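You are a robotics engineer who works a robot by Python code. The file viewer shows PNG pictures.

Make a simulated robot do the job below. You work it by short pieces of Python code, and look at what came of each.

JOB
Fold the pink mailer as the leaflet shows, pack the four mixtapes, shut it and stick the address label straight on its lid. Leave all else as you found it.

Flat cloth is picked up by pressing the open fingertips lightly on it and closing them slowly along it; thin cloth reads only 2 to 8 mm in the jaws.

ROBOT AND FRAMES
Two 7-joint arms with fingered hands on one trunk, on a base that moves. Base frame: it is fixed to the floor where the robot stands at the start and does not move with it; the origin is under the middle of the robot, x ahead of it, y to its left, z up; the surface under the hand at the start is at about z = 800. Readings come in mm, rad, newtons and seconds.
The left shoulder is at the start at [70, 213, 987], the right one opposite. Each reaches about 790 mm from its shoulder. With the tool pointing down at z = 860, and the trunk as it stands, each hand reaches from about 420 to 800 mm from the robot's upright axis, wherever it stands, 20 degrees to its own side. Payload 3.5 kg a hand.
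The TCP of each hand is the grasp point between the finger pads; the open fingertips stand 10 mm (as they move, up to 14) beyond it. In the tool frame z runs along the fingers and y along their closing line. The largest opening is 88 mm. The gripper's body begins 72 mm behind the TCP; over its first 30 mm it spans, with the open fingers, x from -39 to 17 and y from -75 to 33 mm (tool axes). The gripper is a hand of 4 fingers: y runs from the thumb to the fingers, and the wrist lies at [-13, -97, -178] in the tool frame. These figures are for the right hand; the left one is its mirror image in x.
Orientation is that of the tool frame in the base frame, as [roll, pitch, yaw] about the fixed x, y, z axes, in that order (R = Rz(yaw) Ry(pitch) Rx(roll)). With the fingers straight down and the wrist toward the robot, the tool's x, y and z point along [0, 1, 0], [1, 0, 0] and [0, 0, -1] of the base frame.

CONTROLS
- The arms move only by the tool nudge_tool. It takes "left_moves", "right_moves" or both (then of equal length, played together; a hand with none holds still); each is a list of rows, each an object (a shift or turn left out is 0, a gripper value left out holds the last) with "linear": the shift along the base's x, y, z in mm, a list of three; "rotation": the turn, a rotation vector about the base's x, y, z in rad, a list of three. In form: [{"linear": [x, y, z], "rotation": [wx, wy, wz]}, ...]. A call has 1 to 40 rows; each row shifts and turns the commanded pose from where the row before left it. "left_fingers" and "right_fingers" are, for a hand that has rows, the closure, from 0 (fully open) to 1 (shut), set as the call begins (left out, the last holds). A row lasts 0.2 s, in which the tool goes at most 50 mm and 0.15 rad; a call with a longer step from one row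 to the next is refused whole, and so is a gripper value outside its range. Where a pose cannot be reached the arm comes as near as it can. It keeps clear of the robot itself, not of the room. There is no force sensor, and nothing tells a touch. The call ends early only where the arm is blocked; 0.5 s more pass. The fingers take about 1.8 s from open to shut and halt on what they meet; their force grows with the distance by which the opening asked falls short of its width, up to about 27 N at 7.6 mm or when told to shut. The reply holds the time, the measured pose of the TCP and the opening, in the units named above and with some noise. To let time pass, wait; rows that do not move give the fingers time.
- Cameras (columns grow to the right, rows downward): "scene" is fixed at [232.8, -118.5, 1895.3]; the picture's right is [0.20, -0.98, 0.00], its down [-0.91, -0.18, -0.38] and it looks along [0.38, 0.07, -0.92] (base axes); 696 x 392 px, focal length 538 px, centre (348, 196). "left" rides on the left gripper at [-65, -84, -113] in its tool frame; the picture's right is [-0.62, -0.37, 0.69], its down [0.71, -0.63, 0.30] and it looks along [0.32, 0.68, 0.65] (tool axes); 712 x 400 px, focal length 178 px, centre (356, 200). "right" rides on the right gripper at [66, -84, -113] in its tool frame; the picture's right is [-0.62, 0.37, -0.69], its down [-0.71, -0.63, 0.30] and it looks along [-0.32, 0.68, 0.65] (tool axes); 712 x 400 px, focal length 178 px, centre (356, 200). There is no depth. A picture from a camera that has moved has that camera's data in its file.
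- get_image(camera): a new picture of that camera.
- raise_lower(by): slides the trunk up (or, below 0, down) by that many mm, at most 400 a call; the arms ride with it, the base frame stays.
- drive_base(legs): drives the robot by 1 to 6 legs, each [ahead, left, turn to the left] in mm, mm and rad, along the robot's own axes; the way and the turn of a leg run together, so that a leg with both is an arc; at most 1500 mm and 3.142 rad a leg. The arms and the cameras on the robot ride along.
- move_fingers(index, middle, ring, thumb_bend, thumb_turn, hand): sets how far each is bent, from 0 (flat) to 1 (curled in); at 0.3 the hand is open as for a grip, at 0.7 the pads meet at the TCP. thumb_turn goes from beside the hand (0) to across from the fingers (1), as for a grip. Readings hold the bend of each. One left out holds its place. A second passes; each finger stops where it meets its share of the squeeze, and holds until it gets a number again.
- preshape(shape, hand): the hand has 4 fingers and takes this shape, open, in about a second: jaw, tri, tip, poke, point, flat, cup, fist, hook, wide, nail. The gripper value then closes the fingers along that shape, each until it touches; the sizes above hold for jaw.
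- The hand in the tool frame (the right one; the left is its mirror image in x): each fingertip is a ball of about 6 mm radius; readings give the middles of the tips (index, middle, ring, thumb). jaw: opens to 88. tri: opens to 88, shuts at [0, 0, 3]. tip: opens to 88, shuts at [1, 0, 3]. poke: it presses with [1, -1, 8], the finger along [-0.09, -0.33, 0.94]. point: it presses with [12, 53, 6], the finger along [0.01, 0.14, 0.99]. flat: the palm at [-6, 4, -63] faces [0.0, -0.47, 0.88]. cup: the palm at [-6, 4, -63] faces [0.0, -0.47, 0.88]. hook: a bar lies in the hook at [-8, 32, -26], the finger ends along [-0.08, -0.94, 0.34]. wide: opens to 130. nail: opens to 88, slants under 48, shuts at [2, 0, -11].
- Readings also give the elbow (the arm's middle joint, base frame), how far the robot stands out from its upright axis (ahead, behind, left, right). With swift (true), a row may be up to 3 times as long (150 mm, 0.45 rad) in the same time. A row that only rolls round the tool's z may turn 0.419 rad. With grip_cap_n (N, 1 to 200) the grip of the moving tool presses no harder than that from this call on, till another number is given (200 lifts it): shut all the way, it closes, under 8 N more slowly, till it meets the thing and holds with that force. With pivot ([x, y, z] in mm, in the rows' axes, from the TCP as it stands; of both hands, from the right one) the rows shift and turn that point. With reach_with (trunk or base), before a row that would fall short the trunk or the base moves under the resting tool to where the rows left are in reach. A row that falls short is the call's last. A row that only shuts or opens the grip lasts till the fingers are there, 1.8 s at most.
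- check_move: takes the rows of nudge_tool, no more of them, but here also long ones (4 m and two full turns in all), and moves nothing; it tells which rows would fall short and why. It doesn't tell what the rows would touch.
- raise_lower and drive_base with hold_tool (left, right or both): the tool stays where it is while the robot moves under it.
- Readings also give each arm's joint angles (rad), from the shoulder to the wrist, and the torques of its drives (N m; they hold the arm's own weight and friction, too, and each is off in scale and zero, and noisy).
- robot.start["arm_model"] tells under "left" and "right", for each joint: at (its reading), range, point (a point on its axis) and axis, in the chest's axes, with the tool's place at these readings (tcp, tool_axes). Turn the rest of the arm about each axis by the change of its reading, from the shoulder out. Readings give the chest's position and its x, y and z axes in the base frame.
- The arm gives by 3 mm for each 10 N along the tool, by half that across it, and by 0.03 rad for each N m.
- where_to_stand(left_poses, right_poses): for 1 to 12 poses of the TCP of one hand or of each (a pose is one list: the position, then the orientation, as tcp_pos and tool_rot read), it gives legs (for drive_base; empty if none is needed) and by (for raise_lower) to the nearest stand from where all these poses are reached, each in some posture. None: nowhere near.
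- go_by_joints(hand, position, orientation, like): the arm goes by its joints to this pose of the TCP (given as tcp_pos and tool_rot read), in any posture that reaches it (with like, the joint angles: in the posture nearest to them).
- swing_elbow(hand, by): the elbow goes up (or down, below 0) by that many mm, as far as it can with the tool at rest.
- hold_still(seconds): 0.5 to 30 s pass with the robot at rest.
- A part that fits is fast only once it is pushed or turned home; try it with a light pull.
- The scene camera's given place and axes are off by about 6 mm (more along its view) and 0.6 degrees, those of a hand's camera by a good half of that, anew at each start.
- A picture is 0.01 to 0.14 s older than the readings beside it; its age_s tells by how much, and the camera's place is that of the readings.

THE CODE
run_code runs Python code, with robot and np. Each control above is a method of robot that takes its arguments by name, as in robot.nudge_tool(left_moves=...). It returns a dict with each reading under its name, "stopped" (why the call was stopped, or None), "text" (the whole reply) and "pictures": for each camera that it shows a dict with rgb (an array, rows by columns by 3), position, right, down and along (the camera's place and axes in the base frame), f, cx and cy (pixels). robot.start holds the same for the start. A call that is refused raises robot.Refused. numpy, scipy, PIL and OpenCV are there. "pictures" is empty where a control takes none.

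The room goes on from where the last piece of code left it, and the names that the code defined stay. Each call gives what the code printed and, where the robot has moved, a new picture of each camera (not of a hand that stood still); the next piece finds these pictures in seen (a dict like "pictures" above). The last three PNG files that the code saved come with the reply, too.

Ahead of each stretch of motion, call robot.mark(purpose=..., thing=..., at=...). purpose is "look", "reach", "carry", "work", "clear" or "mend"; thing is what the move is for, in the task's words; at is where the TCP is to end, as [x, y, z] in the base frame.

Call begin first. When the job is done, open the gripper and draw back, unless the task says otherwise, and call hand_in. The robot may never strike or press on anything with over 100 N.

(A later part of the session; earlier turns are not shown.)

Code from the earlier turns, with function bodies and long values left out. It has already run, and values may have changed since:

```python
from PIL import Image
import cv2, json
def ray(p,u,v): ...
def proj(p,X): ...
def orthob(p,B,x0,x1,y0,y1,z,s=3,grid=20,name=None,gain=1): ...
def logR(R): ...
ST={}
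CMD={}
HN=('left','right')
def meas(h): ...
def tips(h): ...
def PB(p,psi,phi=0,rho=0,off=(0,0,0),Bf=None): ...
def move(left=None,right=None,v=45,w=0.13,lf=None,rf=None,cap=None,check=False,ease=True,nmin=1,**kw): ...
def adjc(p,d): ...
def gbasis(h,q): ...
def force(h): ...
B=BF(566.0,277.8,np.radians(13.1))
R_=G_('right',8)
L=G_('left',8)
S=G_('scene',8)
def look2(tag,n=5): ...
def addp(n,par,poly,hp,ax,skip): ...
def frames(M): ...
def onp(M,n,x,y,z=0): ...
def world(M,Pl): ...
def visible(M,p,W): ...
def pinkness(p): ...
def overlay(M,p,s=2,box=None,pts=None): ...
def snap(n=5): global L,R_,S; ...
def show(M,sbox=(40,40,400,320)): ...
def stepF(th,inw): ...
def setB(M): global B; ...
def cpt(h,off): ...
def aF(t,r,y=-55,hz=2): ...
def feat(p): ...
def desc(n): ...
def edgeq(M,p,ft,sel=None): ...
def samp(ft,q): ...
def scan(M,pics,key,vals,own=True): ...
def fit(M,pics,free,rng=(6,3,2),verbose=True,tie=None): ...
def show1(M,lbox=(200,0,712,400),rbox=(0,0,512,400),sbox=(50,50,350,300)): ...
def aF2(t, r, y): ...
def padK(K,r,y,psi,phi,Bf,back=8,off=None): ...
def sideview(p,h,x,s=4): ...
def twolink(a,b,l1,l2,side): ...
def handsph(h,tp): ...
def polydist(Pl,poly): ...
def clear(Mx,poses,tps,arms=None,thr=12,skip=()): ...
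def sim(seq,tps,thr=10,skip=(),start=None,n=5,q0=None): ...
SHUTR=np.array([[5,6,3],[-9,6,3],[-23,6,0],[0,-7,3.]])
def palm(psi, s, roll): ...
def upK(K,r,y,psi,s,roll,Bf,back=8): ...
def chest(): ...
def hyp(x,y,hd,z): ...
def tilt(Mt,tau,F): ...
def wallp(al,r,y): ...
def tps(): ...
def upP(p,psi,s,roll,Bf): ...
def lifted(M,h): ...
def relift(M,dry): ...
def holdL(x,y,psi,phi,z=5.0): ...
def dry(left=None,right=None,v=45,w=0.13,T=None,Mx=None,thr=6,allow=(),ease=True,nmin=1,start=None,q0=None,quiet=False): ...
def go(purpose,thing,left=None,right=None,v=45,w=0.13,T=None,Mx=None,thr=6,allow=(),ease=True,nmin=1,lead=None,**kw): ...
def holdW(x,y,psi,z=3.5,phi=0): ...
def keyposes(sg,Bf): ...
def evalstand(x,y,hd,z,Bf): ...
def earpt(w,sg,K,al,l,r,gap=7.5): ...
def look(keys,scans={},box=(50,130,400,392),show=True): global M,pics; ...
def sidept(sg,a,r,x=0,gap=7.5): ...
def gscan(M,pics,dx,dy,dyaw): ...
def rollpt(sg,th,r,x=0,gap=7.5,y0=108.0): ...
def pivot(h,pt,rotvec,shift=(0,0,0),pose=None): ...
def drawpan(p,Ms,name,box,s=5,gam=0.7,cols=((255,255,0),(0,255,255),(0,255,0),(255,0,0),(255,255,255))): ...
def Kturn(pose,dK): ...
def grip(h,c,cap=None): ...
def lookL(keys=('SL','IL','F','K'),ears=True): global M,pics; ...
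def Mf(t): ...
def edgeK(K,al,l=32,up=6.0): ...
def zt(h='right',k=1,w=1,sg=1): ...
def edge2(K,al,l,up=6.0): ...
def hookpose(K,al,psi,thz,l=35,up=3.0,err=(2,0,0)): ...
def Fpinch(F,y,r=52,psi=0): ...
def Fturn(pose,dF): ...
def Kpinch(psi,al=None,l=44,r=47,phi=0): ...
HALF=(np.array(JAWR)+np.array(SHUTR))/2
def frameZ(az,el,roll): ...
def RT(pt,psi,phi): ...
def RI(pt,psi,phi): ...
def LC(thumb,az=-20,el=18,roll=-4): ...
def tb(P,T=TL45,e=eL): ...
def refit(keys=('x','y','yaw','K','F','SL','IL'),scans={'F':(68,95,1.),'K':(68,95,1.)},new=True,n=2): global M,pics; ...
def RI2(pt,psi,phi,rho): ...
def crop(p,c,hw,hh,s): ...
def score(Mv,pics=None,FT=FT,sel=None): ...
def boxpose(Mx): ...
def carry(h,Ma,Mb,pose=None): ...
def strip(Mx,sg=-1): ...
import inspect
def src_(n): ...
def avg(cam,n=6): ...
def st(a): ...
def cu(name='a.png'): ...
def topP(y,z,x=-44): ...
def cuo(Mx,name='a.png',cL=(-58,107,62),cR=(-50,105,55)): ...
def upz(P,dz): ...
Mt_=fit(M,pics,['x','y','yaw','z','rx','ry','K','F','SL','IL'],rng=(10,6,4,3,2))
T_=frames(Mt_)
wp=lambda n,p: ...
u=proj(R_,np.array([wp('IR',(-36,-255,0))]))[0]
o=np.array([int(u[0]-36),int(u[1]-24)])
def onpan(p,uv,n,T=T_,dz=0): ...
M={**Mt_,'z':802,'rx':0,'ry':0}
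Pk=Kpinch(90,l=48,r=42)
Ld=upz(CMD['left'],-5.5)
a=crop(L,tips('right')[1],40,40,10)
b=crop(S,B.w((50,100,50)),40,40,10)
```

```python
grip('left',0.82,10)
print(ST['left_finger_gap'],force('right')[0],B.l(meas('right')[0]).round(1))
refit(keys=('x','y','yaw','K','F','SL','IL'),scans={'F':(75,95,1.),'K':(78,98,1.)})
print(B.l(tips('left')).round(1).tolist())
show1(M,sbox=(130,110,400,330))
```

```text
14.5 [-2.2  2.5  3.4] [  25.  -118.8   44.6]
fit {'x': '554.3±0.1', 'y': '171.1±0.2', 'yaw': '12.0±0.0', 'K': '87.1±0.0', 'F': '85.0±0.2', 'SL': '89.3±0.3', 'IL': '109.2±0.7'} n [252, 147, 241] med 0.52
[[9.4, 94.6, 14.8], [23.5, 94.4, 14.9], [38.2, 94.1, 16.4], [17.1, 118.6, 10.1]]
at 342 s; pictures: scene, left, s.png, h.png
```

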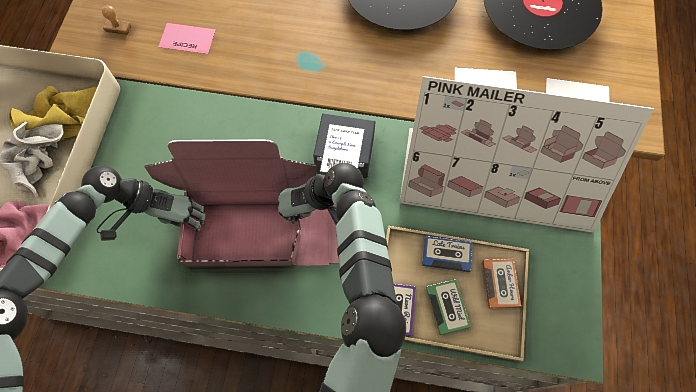

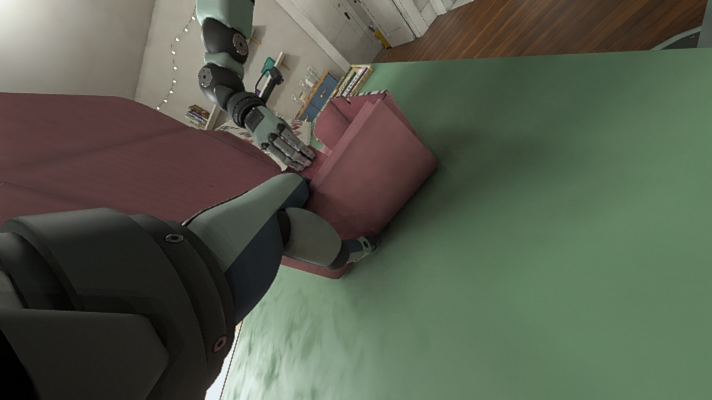

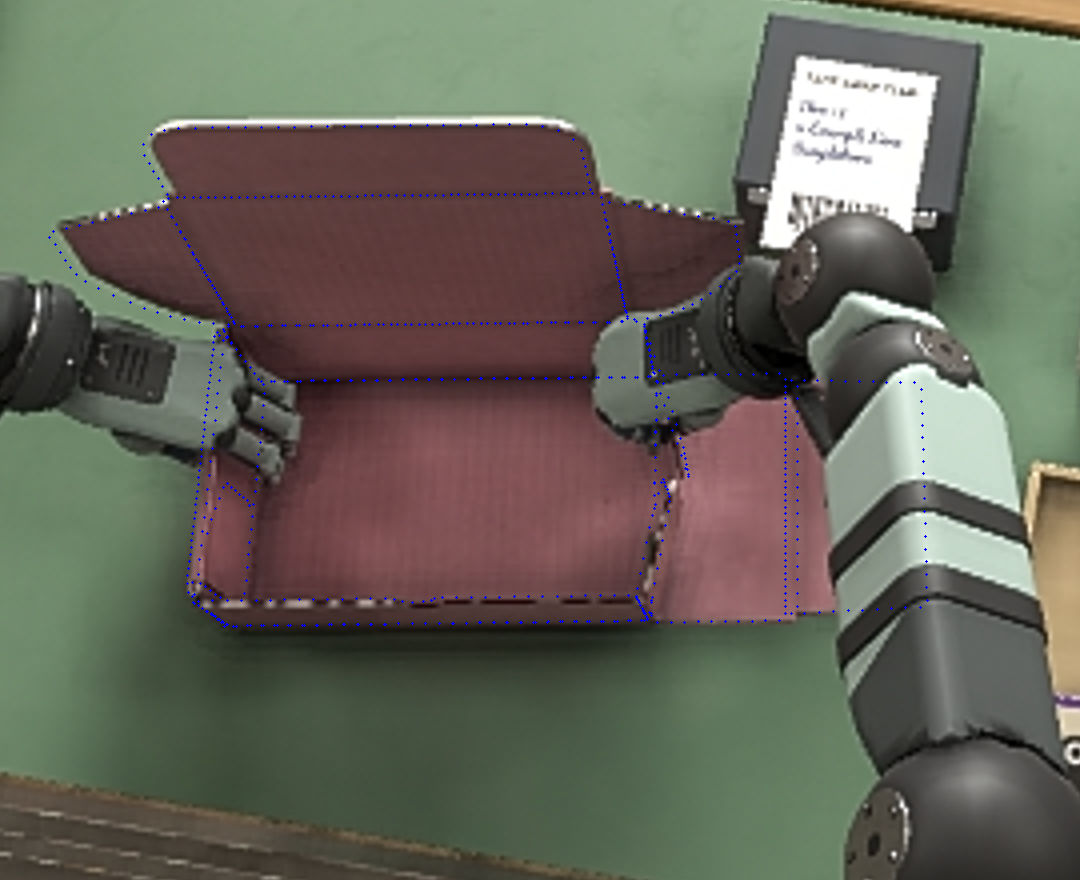

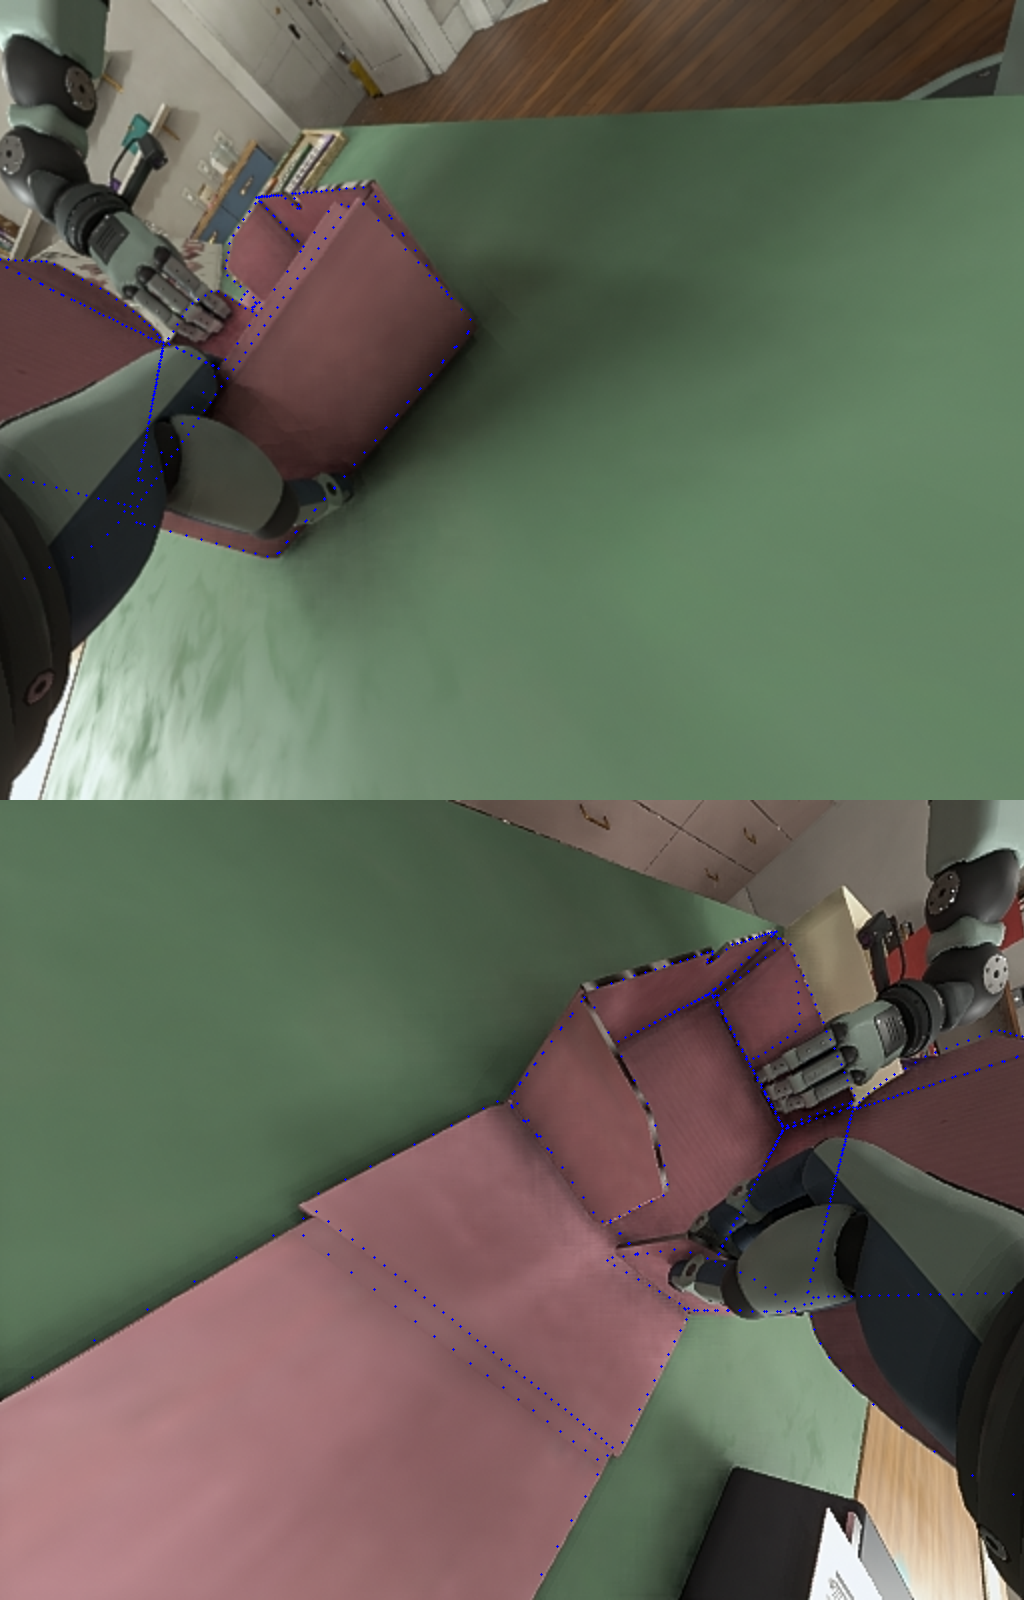

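```python
P1_=Kturn(CMD['right'],6.5)
robot.mark(purpose='work',thing='back wall of the mailer',at=[round(float(a),1) for a in P1_[0]])
move(right=[P1_],v=6,w=0.06)
M['K']=90
refit(keys=('x','y','yaw','K','F','SL','IL'),scans={'K':(84,98,1.)})
print(force('right')[0],B.l(meas('right')[0]).round(1),B.l(CMD['right'][0]).round(1))
print(clear(M,{h:meas(h) for h in HN},tps(),thr=12))
```

```text
fit {'x': '553.1±0.1', 'y': '173.1±0.2', 'yaw': '11.6±0.1', 'K': '91.0±0.0', 'F': '85.7±0.2', 'SL': '91.2±0.3', 'IL': '107.4±0.5'} n [259, 181, 223] med 0.47
[0.1 2.6 5.3] [  24.  -123.5   37.8] [  23.4 -124.5   35.4]
{'l.thumb/SL': -3, 'r.mid/eKR': -3, 'l.rng/IL': -2, 'l.mid/IL': -2, 'r.thumb/eKR': -2, 'r.rng/eKR': -2, 'l.idx/IL': -1, 'r.idx/eKR': -1, 'l.thumb/eKL': 0, 'l.palm/TL': 0, 'l.flange/dL': 0, 'l.palm/IL': 1, 'l.thumb/base': 3, 'l.idx/TL': 3, 'l.palm/dL': 3, 'l.thumb/table': 3, 'l.rng/TL': 4, 'l.palm/SL': 5, 'l.idx/base': 6, 'l.mid/base': 6, 'l.mid/TL': 6, 'l.rng/base': 8, 'l.idx/eKL': 8, 'l.rng/eKL': 8, 'l.mid/eKL': 8, 'l.idx/table': 9, 'l.mid/table': 9, 'l.idx/eFL': 10, 'l.idx/SL': 10, 'l.rng/SL': 10, 'l.thumb/IL': 10, 'l.palm/lid': 11, 'l.palm/eKL': 11, 'l.mid/SL': 11, 'l.rng/table': 11}
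at 343 s; pictures: scene, right
```

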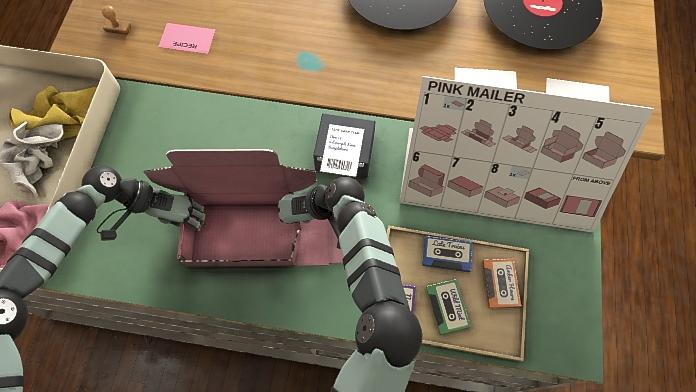

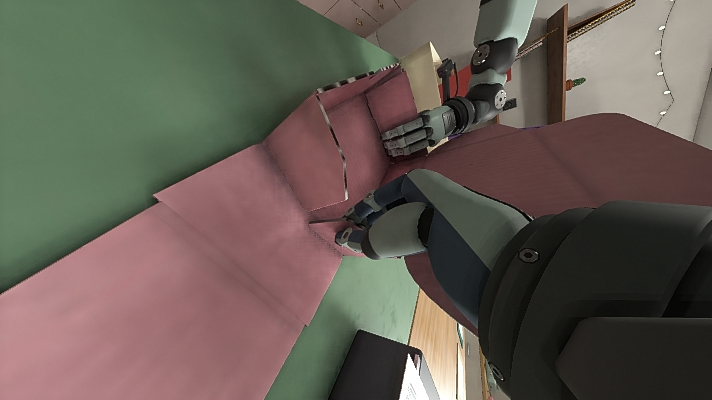

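```python
robot.mark(purpose='work',thing='left inner wall of the mailer (hold against the ears)',at=[round(float(a),1) for a in CMD['left'][0]])
grip('left',1.0,9)
print(ST['left_finger_gap'],B.l(tips('left')).round(1).tolist())
robot.mark(purpose='reach',thing='front wall of the mailer (by its right ear)',at=[round(float(a),1) for a in B.w((-24,-117,46))])
grip('right',0.6,200)
refit(keys=('x','y','yaw','K','F','SL','IL','eKR','eFR'),scans={'K':(80,98,1.),'eKR':(55,95,2.),'eFR':(65,95,2.)})
def FEpinch(psi,l=46,r=42,tilt=-4):
    pt=earpt(-1,1,M['F'],M['eFR'],l,r,0); P=PB(pt,psi,0)
    return pivot('right',B.w(pt),B.R@np.array([0,1.,0])*np.radians(tilt),pose=P)
Pf=FEpinch(82)
print(B.l(Pf[0]).round(1),B.l(tips('right')).round(1).tolist())
dry(right=[Pf],v=25)
```

```text
11.1 [[9.2, 94.1, 15.2], [22.7, 93.6, 14.2], [37.8, 95.1, 15.4], [16.5, 116.6, 11.7]]
fit {'x': '556.5±0.2', 'y': '172.1±0.2', 'yaw': '12.4±0.0', 'K': '91.5±0.0', 'F': '82.4±0.2', 'SL': '91.2±0.3', 'IL': '109.7±0.4', 'eKR': '71.6±0.3', 'eFR': '77.8±0.5'} n [243, 187, 230] med 0.52
[ -29.5 -118.5   48.6] [[16.7, -102.2, 28.2], [29.3, -100.5, 31.8], [43.1, -100.2, 37.9], [23.0, -149.1, 30.6]]
3 rows; margins {'right': (0.83, 3)} end q {'r': [2.1, 0.5, 0.5, 1.4, 0.0, -0.8, -1.6]} 
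  BAD {} 
  near {}
at 346 s; pictures: scene, right, left
```

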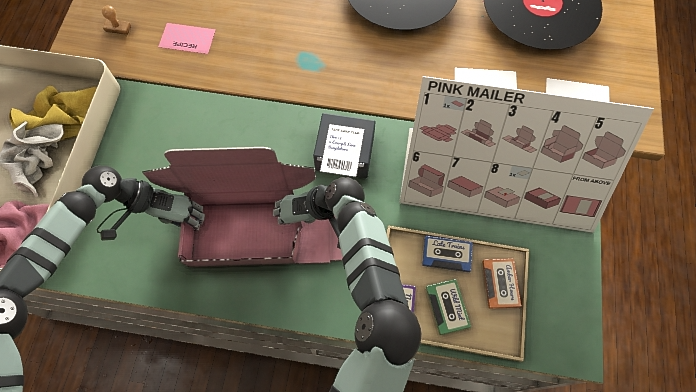

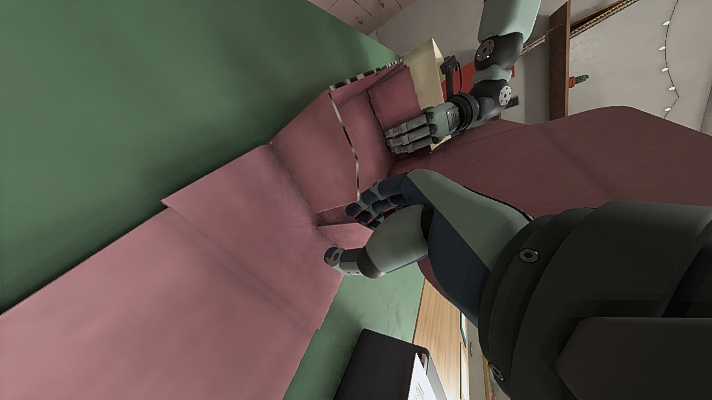

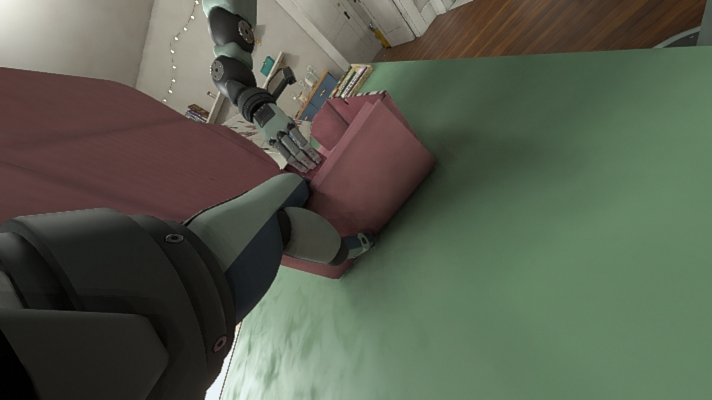

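```python
go('reach','front wall of the mailer (by its right ear)',right=[Pf],v=25)
robot.mark(purpose='work',thing='front wall of the mailer',at=[round(float(a),1) for a in Fturn(Pf,14)[0]])
grip('right',1.0,14)
move(right=[Fturn(Pf,7),Fturn(Pf,14)],v=7,w=0.06)
M['F']=89
refit(keys=('x','y','yaw','K','F','SL','IL'),scans={'F':(78,98,1.),'K':(80,98,1.)})
print(force('right')[0],B.l(meas('right')[0]).round(1),B.l(CMD['right'][0]).round(1))
print(ST['left_finger_gap'],B.l(tips('left')).round(1).tolist())
show1(M,sbox=(130,110,400,330))
```

```text
3 rows; margins {'right': (0.83, 3)} end q {'r': [2.1, 0.5, 0.5, 1.4, 0.0, -0.8, -1.6]} 
  BAD {} 
  near {}
3 rows; every row is in reach
fit {'x': '559.7±0.1', 'y': '172.4±0.1', 'yaw': '14.5±0.1', 'K': '91.5±0.0', 'F': '84.7±0.2', 'SL': '91.5±0.3', 'IL': '110.4±0.4'} n [288, 178, 259] med 0.48
[-3.6 -1.   8.4] [ -24.6 -115.7   42.2] [ -26.8 -117.2   37.7]
7.6 [[8.8, 98.5, 14.3], [24.7, 98.6, 14.0], [37.1, 98.0, 15.8], [16.5, 116.4, 11.1]]
at 351 s; pictures: scene, right, s.png, h.png
```

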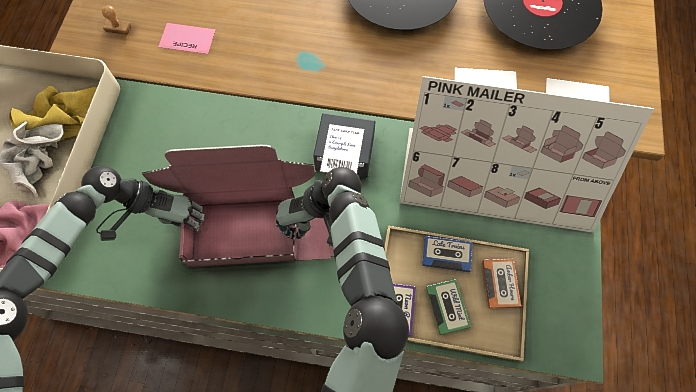

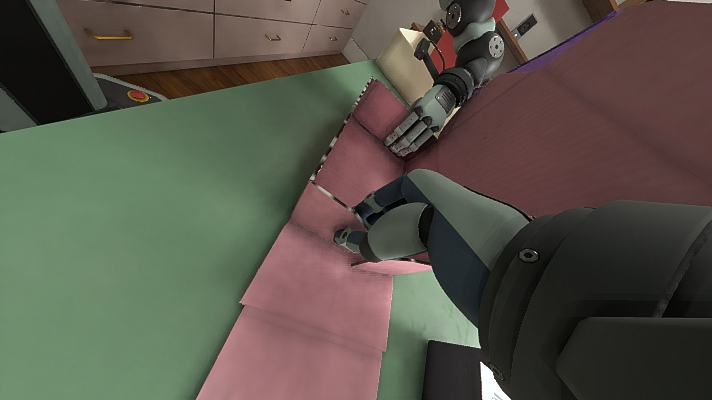

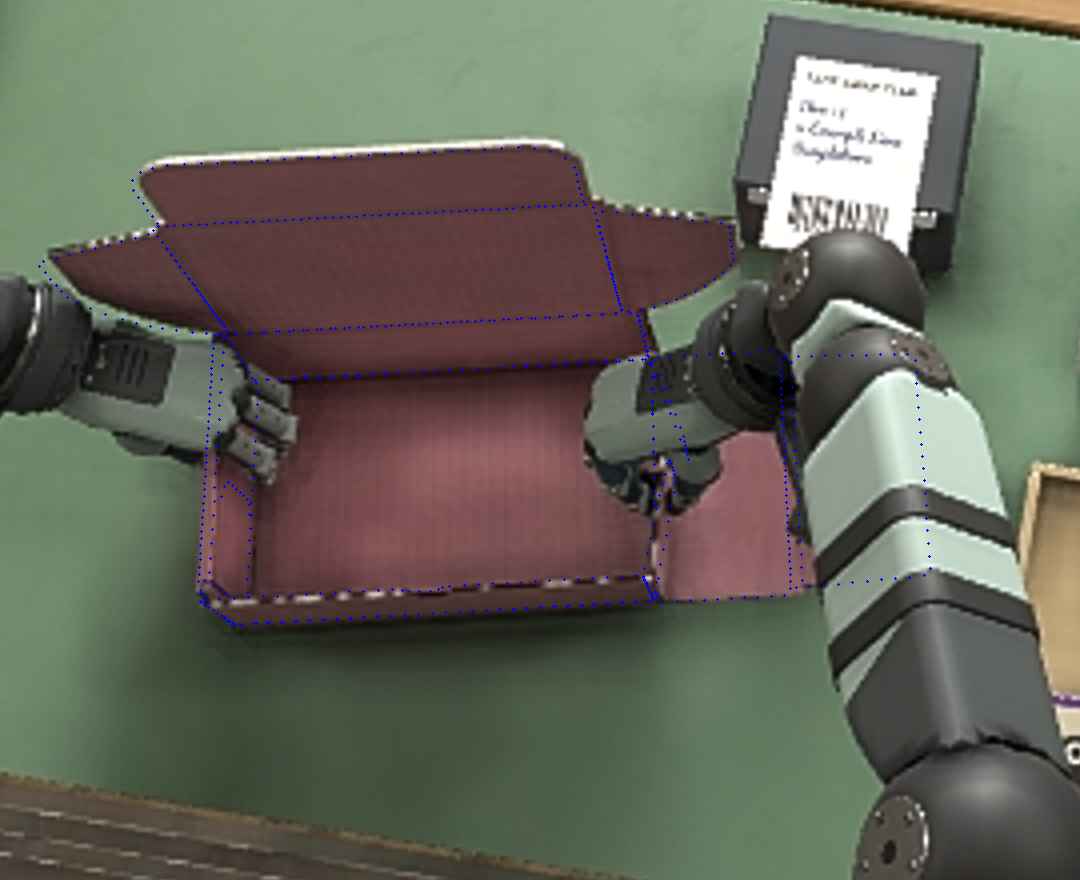

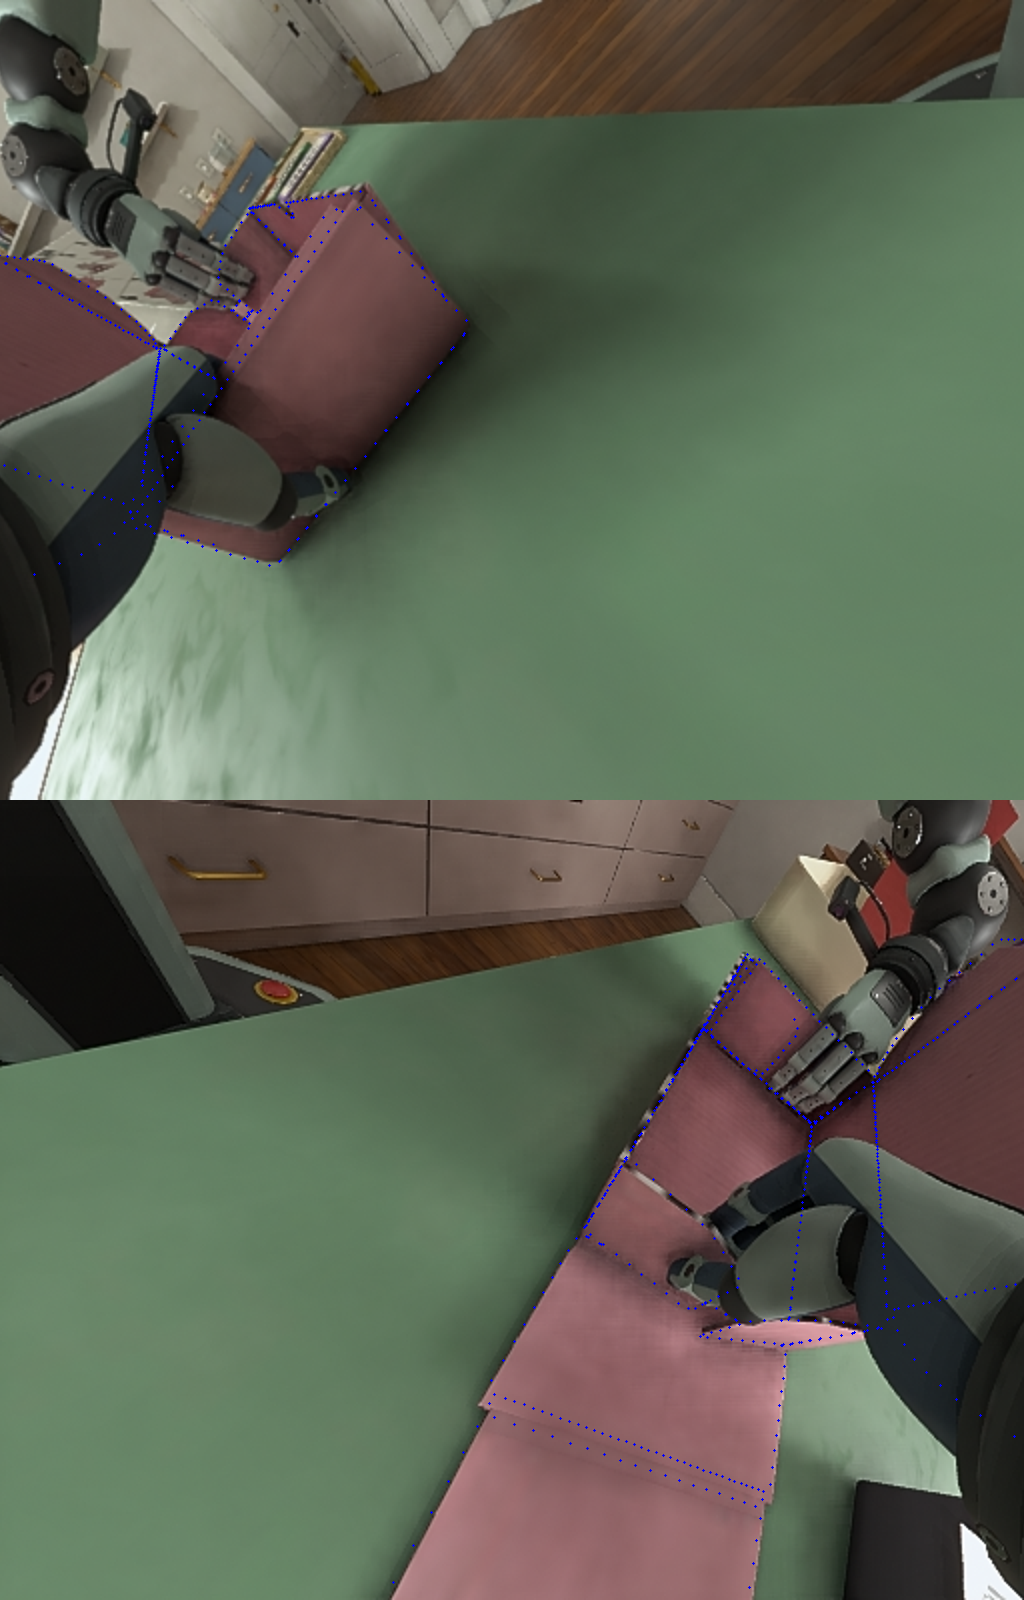

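```python
grip('left',1.0,4)
p,R=CMD['right']; P2_=(p+np.array([0,0,-4.])+B.R@np.array([-1.,0,0]),R)
move(right=[P2_],v=4,cap=200)
M['F']=88
refit(keys=('x','y','yaw','K','F','SL','IL'),scans={'F':(78,98,1.),'K':(80,98,1.)})
print(force('right')[0],B.l(meas('right')[0]).round(1),B.l(CMD['right'][0]).round(1))
print(ST['left_finger_gap'],B.l(tips('left')).round(1).tolist())
a=crop(L,B.w((-58,107,50)),48,48,8); b=crop(R_,B.w((-30,-115,20)),48,48,8)
Image.fromarray(np.hstack([st(a),st(b)])).save('a.png')
```

```text
fit {'x': '559.2±0.1', 'y': '172.3±0.1', 'yaw': '14.7±0.1', 'K': '91.3±0.1', 'F': '90.9±0.1', 'SL': '91.3±0.3', 'IL': '110.2±0.4'} n [294, 189, 258] med 0.42
[ 1.5 -1.1  8.4] [ -23.5 -117.4   37.8] [ -27.7 -117.2   33.7]
7.2 [[10.4, 97.2, 15.4], [24.6, 97.4, 15.2], [38.0, 97.9, 16.4], [18.6, 116.8, 9.6]]
at 352 s; pictures: scene, right, a.png
```

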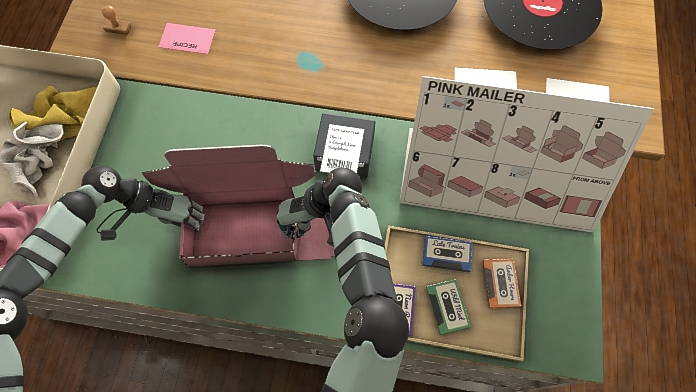

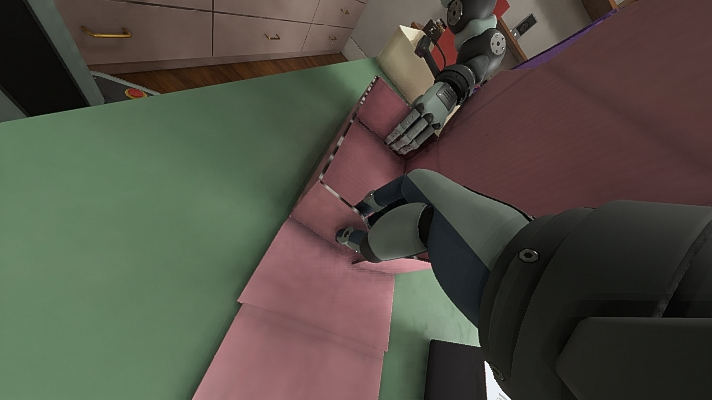

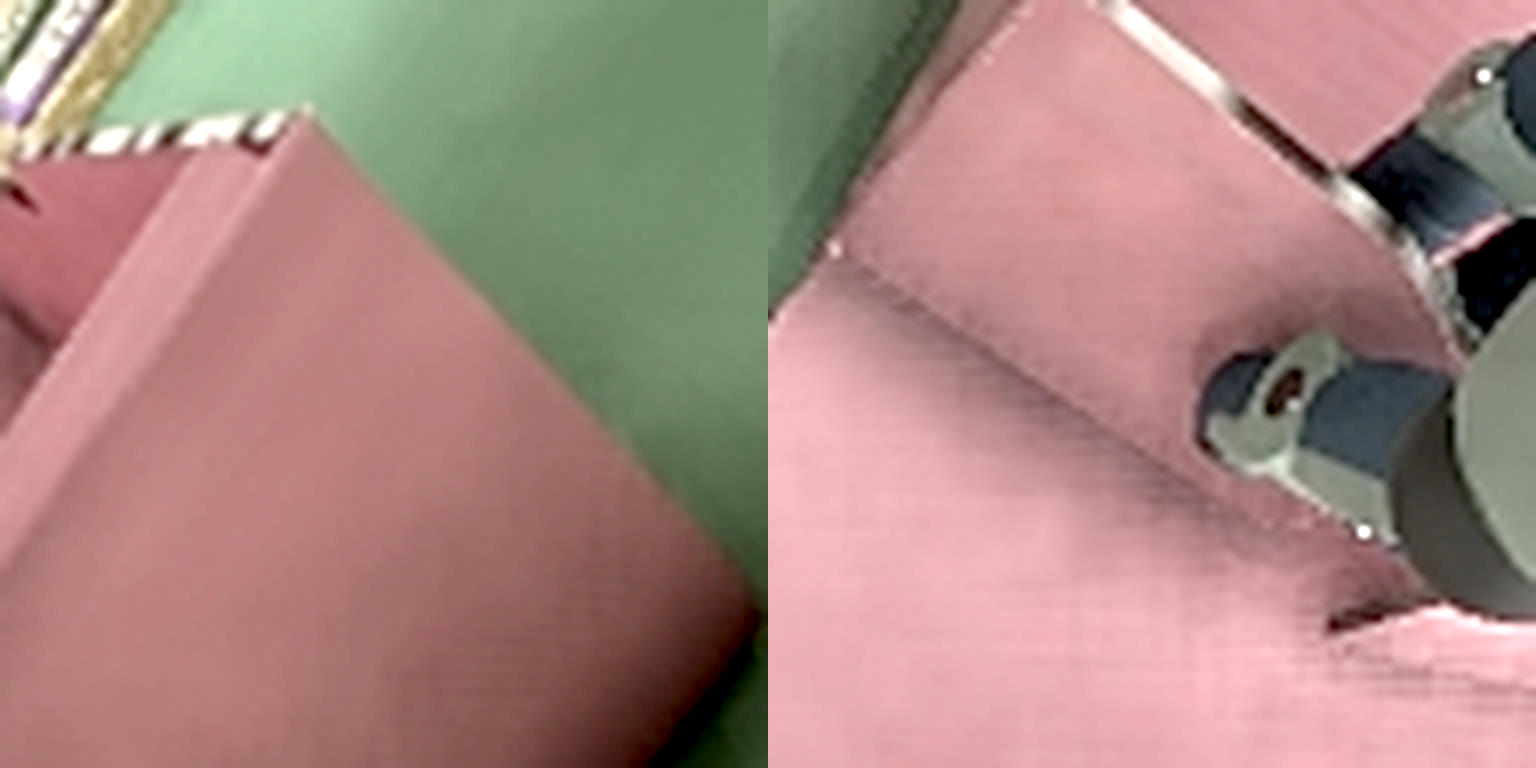

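```python
grip('left',1.0,9)
robot.mark(purpose='clear',thing='front right ear of the mailer',at=[round(float(a),1) for a in B.w((-30,-100,95))])
p,R=CMD['right']
move(right=[(p+np.array([0,0,3.]),R)],v=10,rf=0.62)
print(ST['right_finger_gap'])
if ST['right_finger_gap']<15: grip('right',0.62)
go('clear','front right ear of the mailer',right=[PB((-30,-112,92),84,0)],v=30)
go('reach','left inner wall of the mailer (top of the roll)',right=[PB((-40,0,104),88,0),PB((-45,85,100),88,0),topP(103.5,88)],T={'right':SHUTR},rf=1.0,v=45)
refit(keys=('x','y','yaw','K','F','SL','IL'),scans={'F':(78,98,1.),'K':(80,98,1.)})
print(ST['left_finger_gap'],B.l(tips('left')).round(1).tolist(),B.l(tips('right')).round(1).tolist())
cu('a.png')
```

```text
3.4
3 rows; margins {'right': (0.79, 1)} end q {'r': [2.1, 0.4, 0.5, 1.2, 0.0, -1.0, -1.6]} 
  BAD {} 
  near {}
3 rows; every row is in reach
6 rows; margins {'right': (0.45, 6)} end q {'r': [2.1, 0.1, 0.8, 1.2, 0.1, -0.8, -1.4]} 
  BAD {} 
  near {'l.palm/r.rng': (15, 6), 'l.idx/r.rng': (20, 5)}
6 rows; every row is in reach
fit {'x': '556.9±0.1', 'y': '173.0±0.2', 'yaw': '13.7±0.1', 'K': '91.4±0.1', 'F': '90.7±0.1', 'SL': '89.9±0.3', 'IL': '110.2±0.4'} n [191, 153, 140] med 0.47
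7.5 [[11.2, 98.4, 13.6], [25.5, 98.5, 14.8], [38.9, 97.8, 16.4], [18.2, 116.3, 11.6]] [[-48.3, 99.2, 88.8], [-33.5, 101.4, 88.3], [-19.9, 100.6, 91.4], [-41.6, 106.9, 93.0]]
at 359 s; pictures: scene, right, a.png
```

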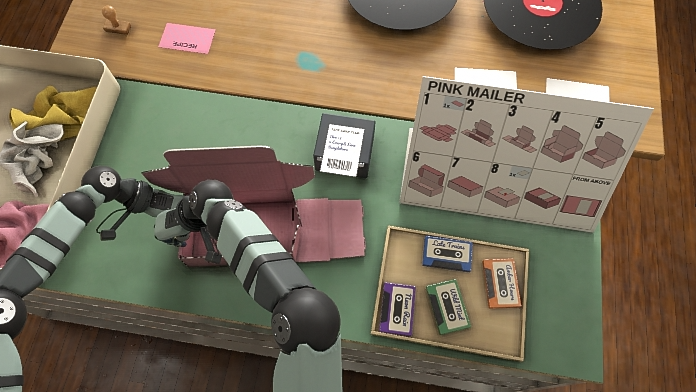

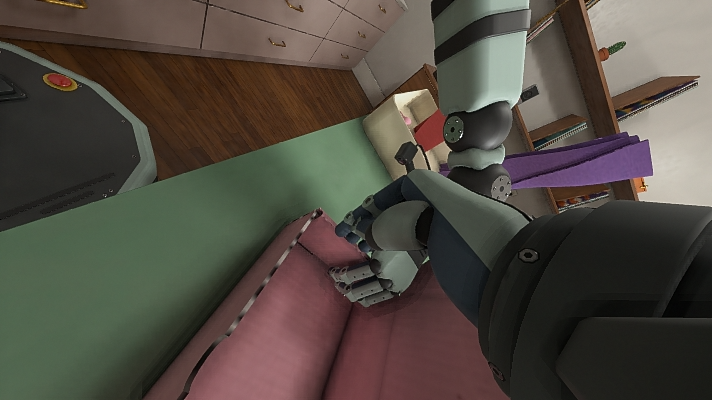

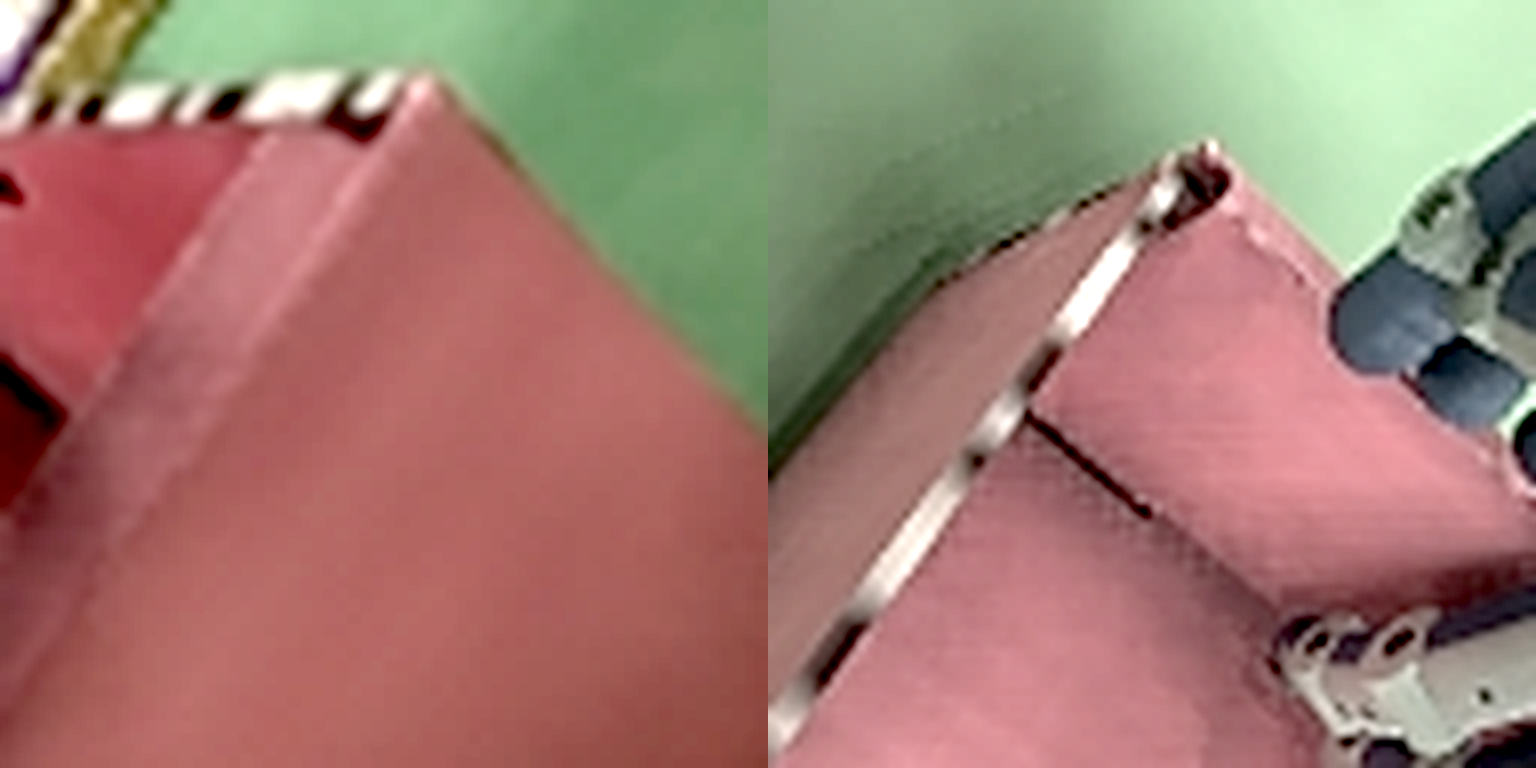

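```python
robot.mark(purpose='work',thing='left inner wall of the mailer (tabs into slots)',at=[round(float(a),1) for a in topP(107.5,60)[0]])
move(right=[topP(107.5,83),topP(107.5,60)],v=8)
print(force('right')[0],force('left')[0],ST['left_finger_gap'])
print(B.l(tips('left')).round(1).tolist(),B.l(tips('right')).round(1).tolist())
cu('b.png')
```

```text
[-0.1  5.3 28. ] [4.3 0.7 0.1] 7.4
[[9.8, 98.7, 13.9], [24.1, 98.8, 15.1], [37.5, 98.1, 16.7], [17.6, 115.4, 10.8]] [[-48.9, 107.5, 79.3], [-34.8, 106.4, 81.1], [-19.9, 112.3, 81.0], [-42.8, 122.1, 82.5]]
at 361 s; pictures: scene, right, b.png
```

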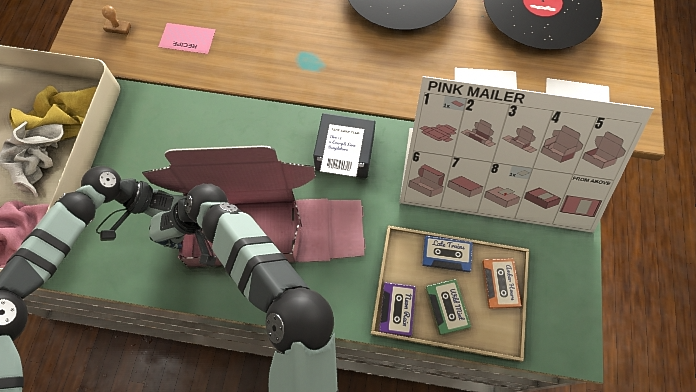

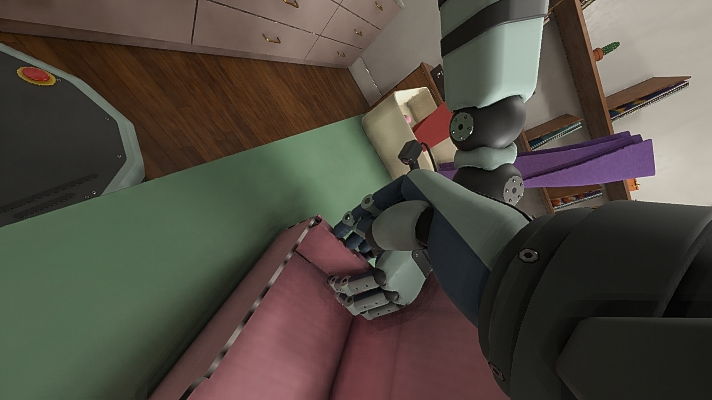

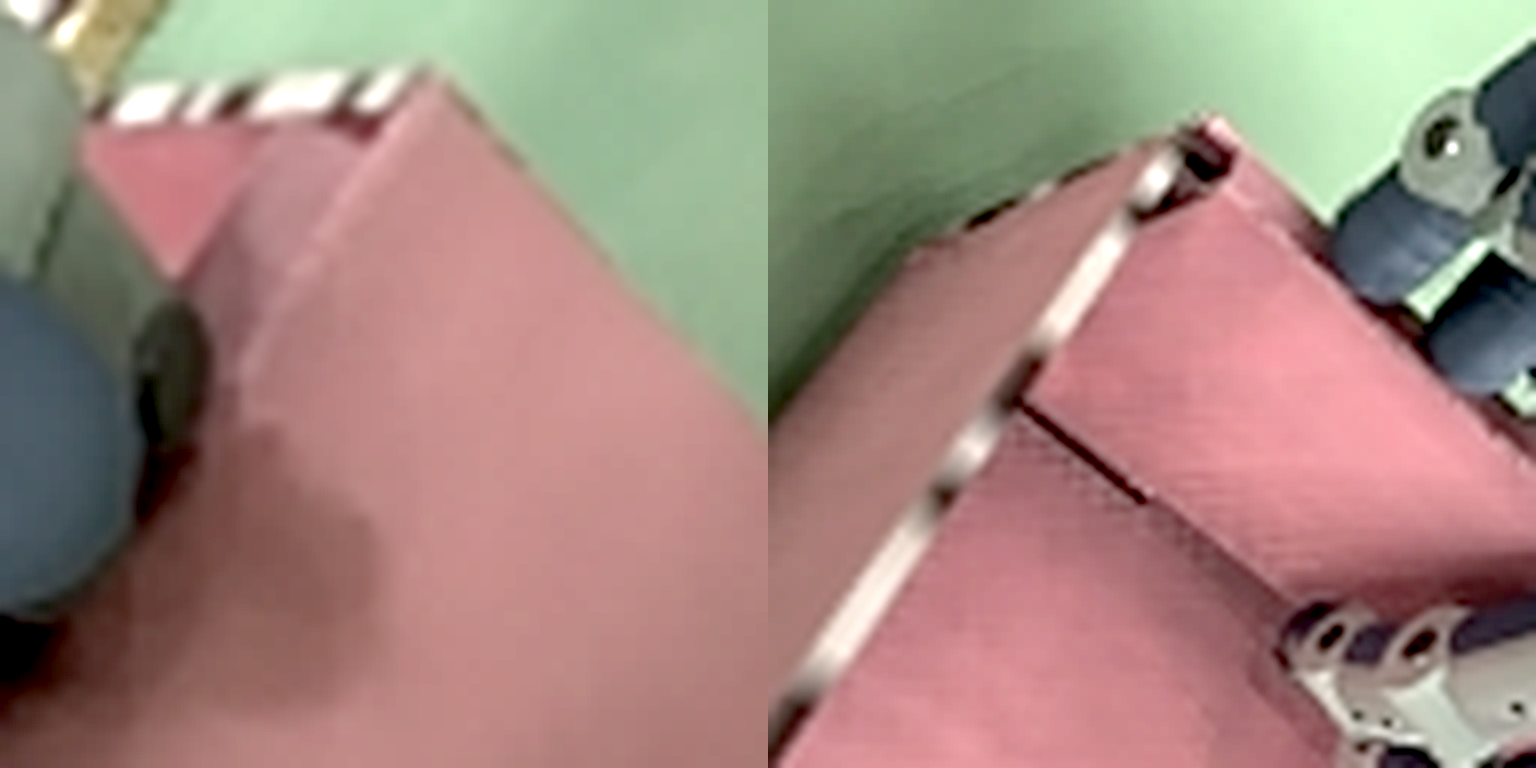

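```python
def lines(p,c,hw,s,Mx,T=None):
    c=B.w(c); u=proj(p,np.array([c]))[0]; o=np.array([int(u[0]-hw),int(u[1]-hw)]); a=st(crop(p,c,hw,hw,s)).copy()
    for (y,z),col in (((111.3,69.2),(0,255,0)),((104.5,72.3),(0,0,255))):
        pts=(proj(p,B.w(np.array([(x,y,z) for x in np.arange(-66,10,6.)])))-o)*s
        for q in pts: cv2.circle(a,tuple(int(v) for v in q),2,col,-1)
    for t in tips('right'):
        q=(proj(p,t[None])[0]-o)*s; r=6*p['f']/((t-p['position'])@p['along'])*s
        cv2.circle(a,tuple(int(v) for v in q),3,(255,255,0),-1); cv2.circle(a,tuple(int(v) for v in q),int(r),(255,255,0),1)
    return a
Image.fromarray(np.hstack([lines(L,(-42,107,75),40,10,M),lines(R_,(-45,107,75),25,16,M)])).save('a.png')
print(ST['right_bend'],ST['right_fingertips'])
```

```text
[0.73, 0.75, 0.71, 0.71, 1.0] [[5.3, -4.3, 0.4], [-8.8, -4.9, -1.3], [-23.5, 1.5, -1.0], [-0.3, 10.5, -2.6]]
at 361 s; pictures: a.png
```

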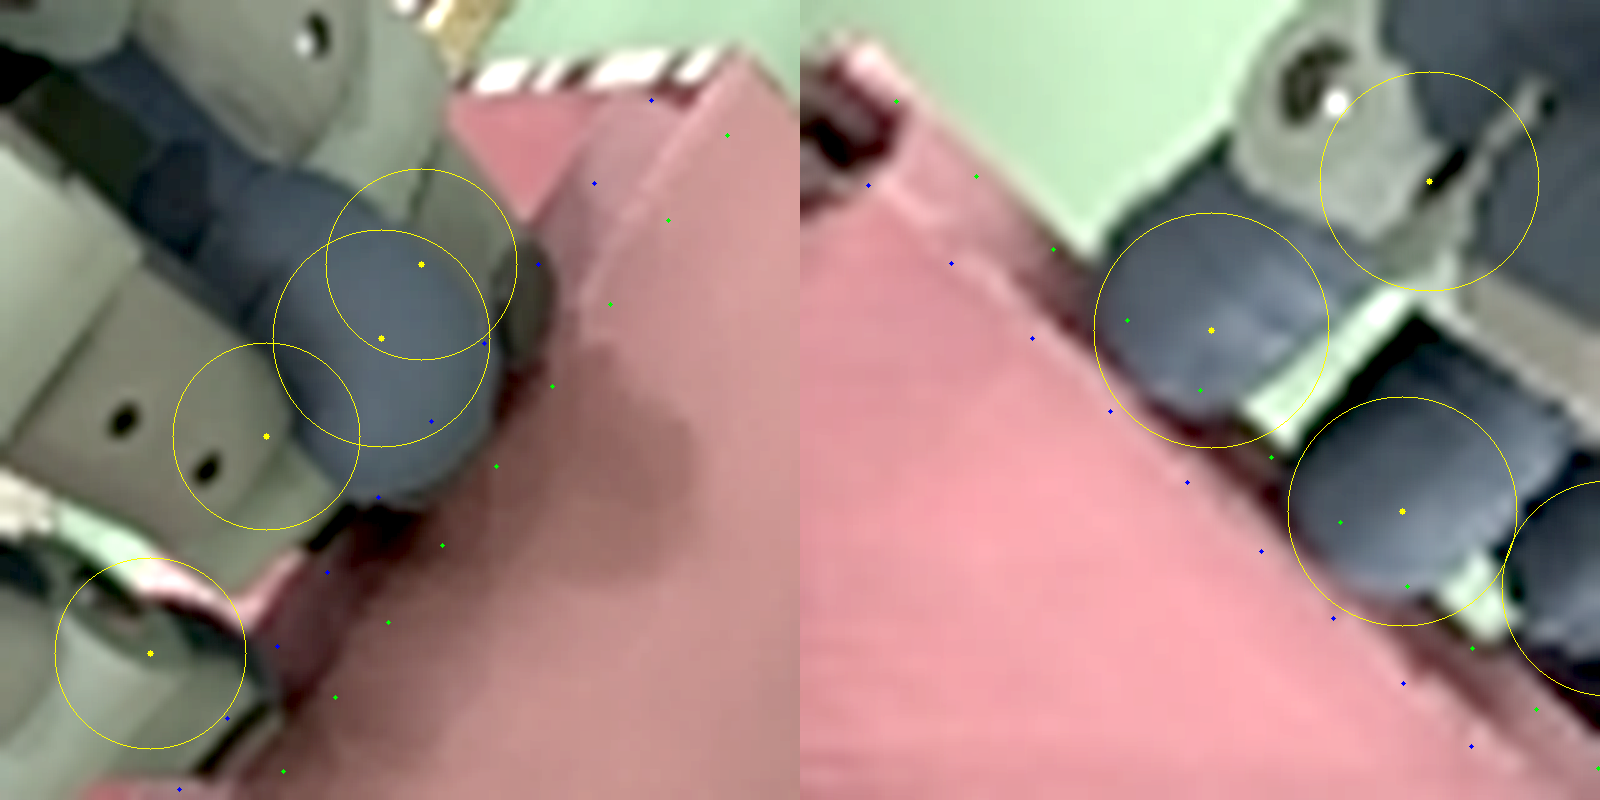

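```python
robot.mark(purpose='work',thing='left inner wall of the mailer (tabs into slots)',at=[round(float(a),1) for a in topP(104,44)[0]])
grip('left',1.0,6)
Ld=upz(CMD['left'],-3)
move(left=[Ld],right=[topP(104,44)],v=6)
print(force('right')[0],force('left')[0],ST['left_finger_gap'])
print(B.l(tips('left')).round(1).tolist(),B.l(tips('right')).round(1).tolist())
cu('b.png')
```

```text
STOPPED: stopped in row 4 (right hand): the arm was blocked; the commanded pose is now the measured one
NOTE ['stopped in row 4 (right hand): the arm was blocked; the commanded pose is now the measured one']
Traceback (most recent call last):
  File "code194", line 4, in <module>
    move(left=[Ld],right=[topP(104,44)],v=6)
    ~~~~^^^^^^^^^^^^^^^^^^^^^^^^^^^^^^^^^^^^
  File "code14", line 16, in move
    sync(*rows); raise RuntimeError('move ended early')
                 ^^^^^^^^^^^^^^^^^^^^^^^^^^^^^^^^^^^^^^
RuntimeError: move ended early
at 363 s; pictures: scene, right
```

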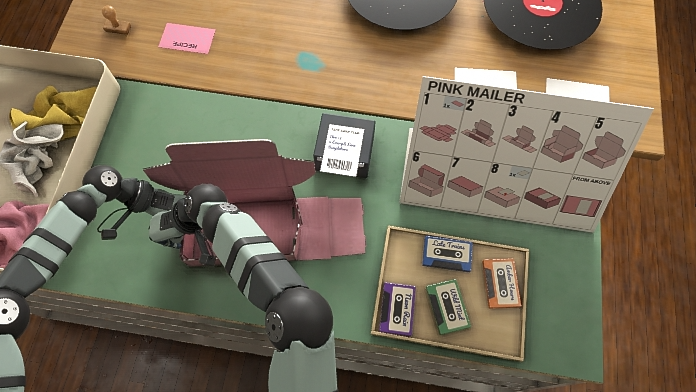

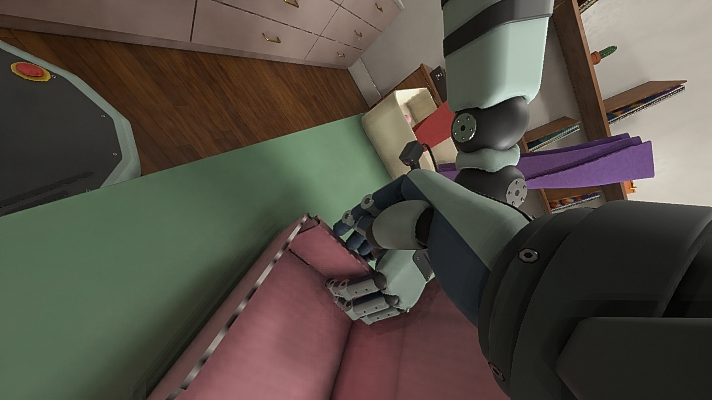

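```python
refit(keys=('x','y','yaw','K','F','SL','IL'),scans={'F':(78,98,1.),'K':(80,98,1.)})
print(force('right')[0],force('left')[0],ST['left_finger_gap'])
print(B.l(tips('left')).round(1).tolist(),B.l(tips('right')).round(1).tolist())
cu('b.png'); show1(M,sbox=(130,110,400,330))
```

```text
fit {'x': '559.5±0.1', 'y': '173.5±0.2', 'yaw': '14.9±0.1', 'K': '87.8±0.1', 'F': '85.7±0.1', 'SL': '90.5±0.2', 'IL': '110.5±0.3'} n [152, 123, 137] med 0.52
[-0.   1.2  3. ] [-1.3  1.4  4.7] 8.5
[[10.5, 95.0, 13.5], [25.8, 95.5, 13.4], [39.8, 95.4, 15.2], [19.8, 114.3, 9.6]] [[-45.7, 112.5, 75.1], [-32.8, 109.4, 80.7], [-16.3, 113.4, 78.6], [-39.3, 128.4, 81.6]]
at 363 s; pictures: b.png, s.png, h.png
```

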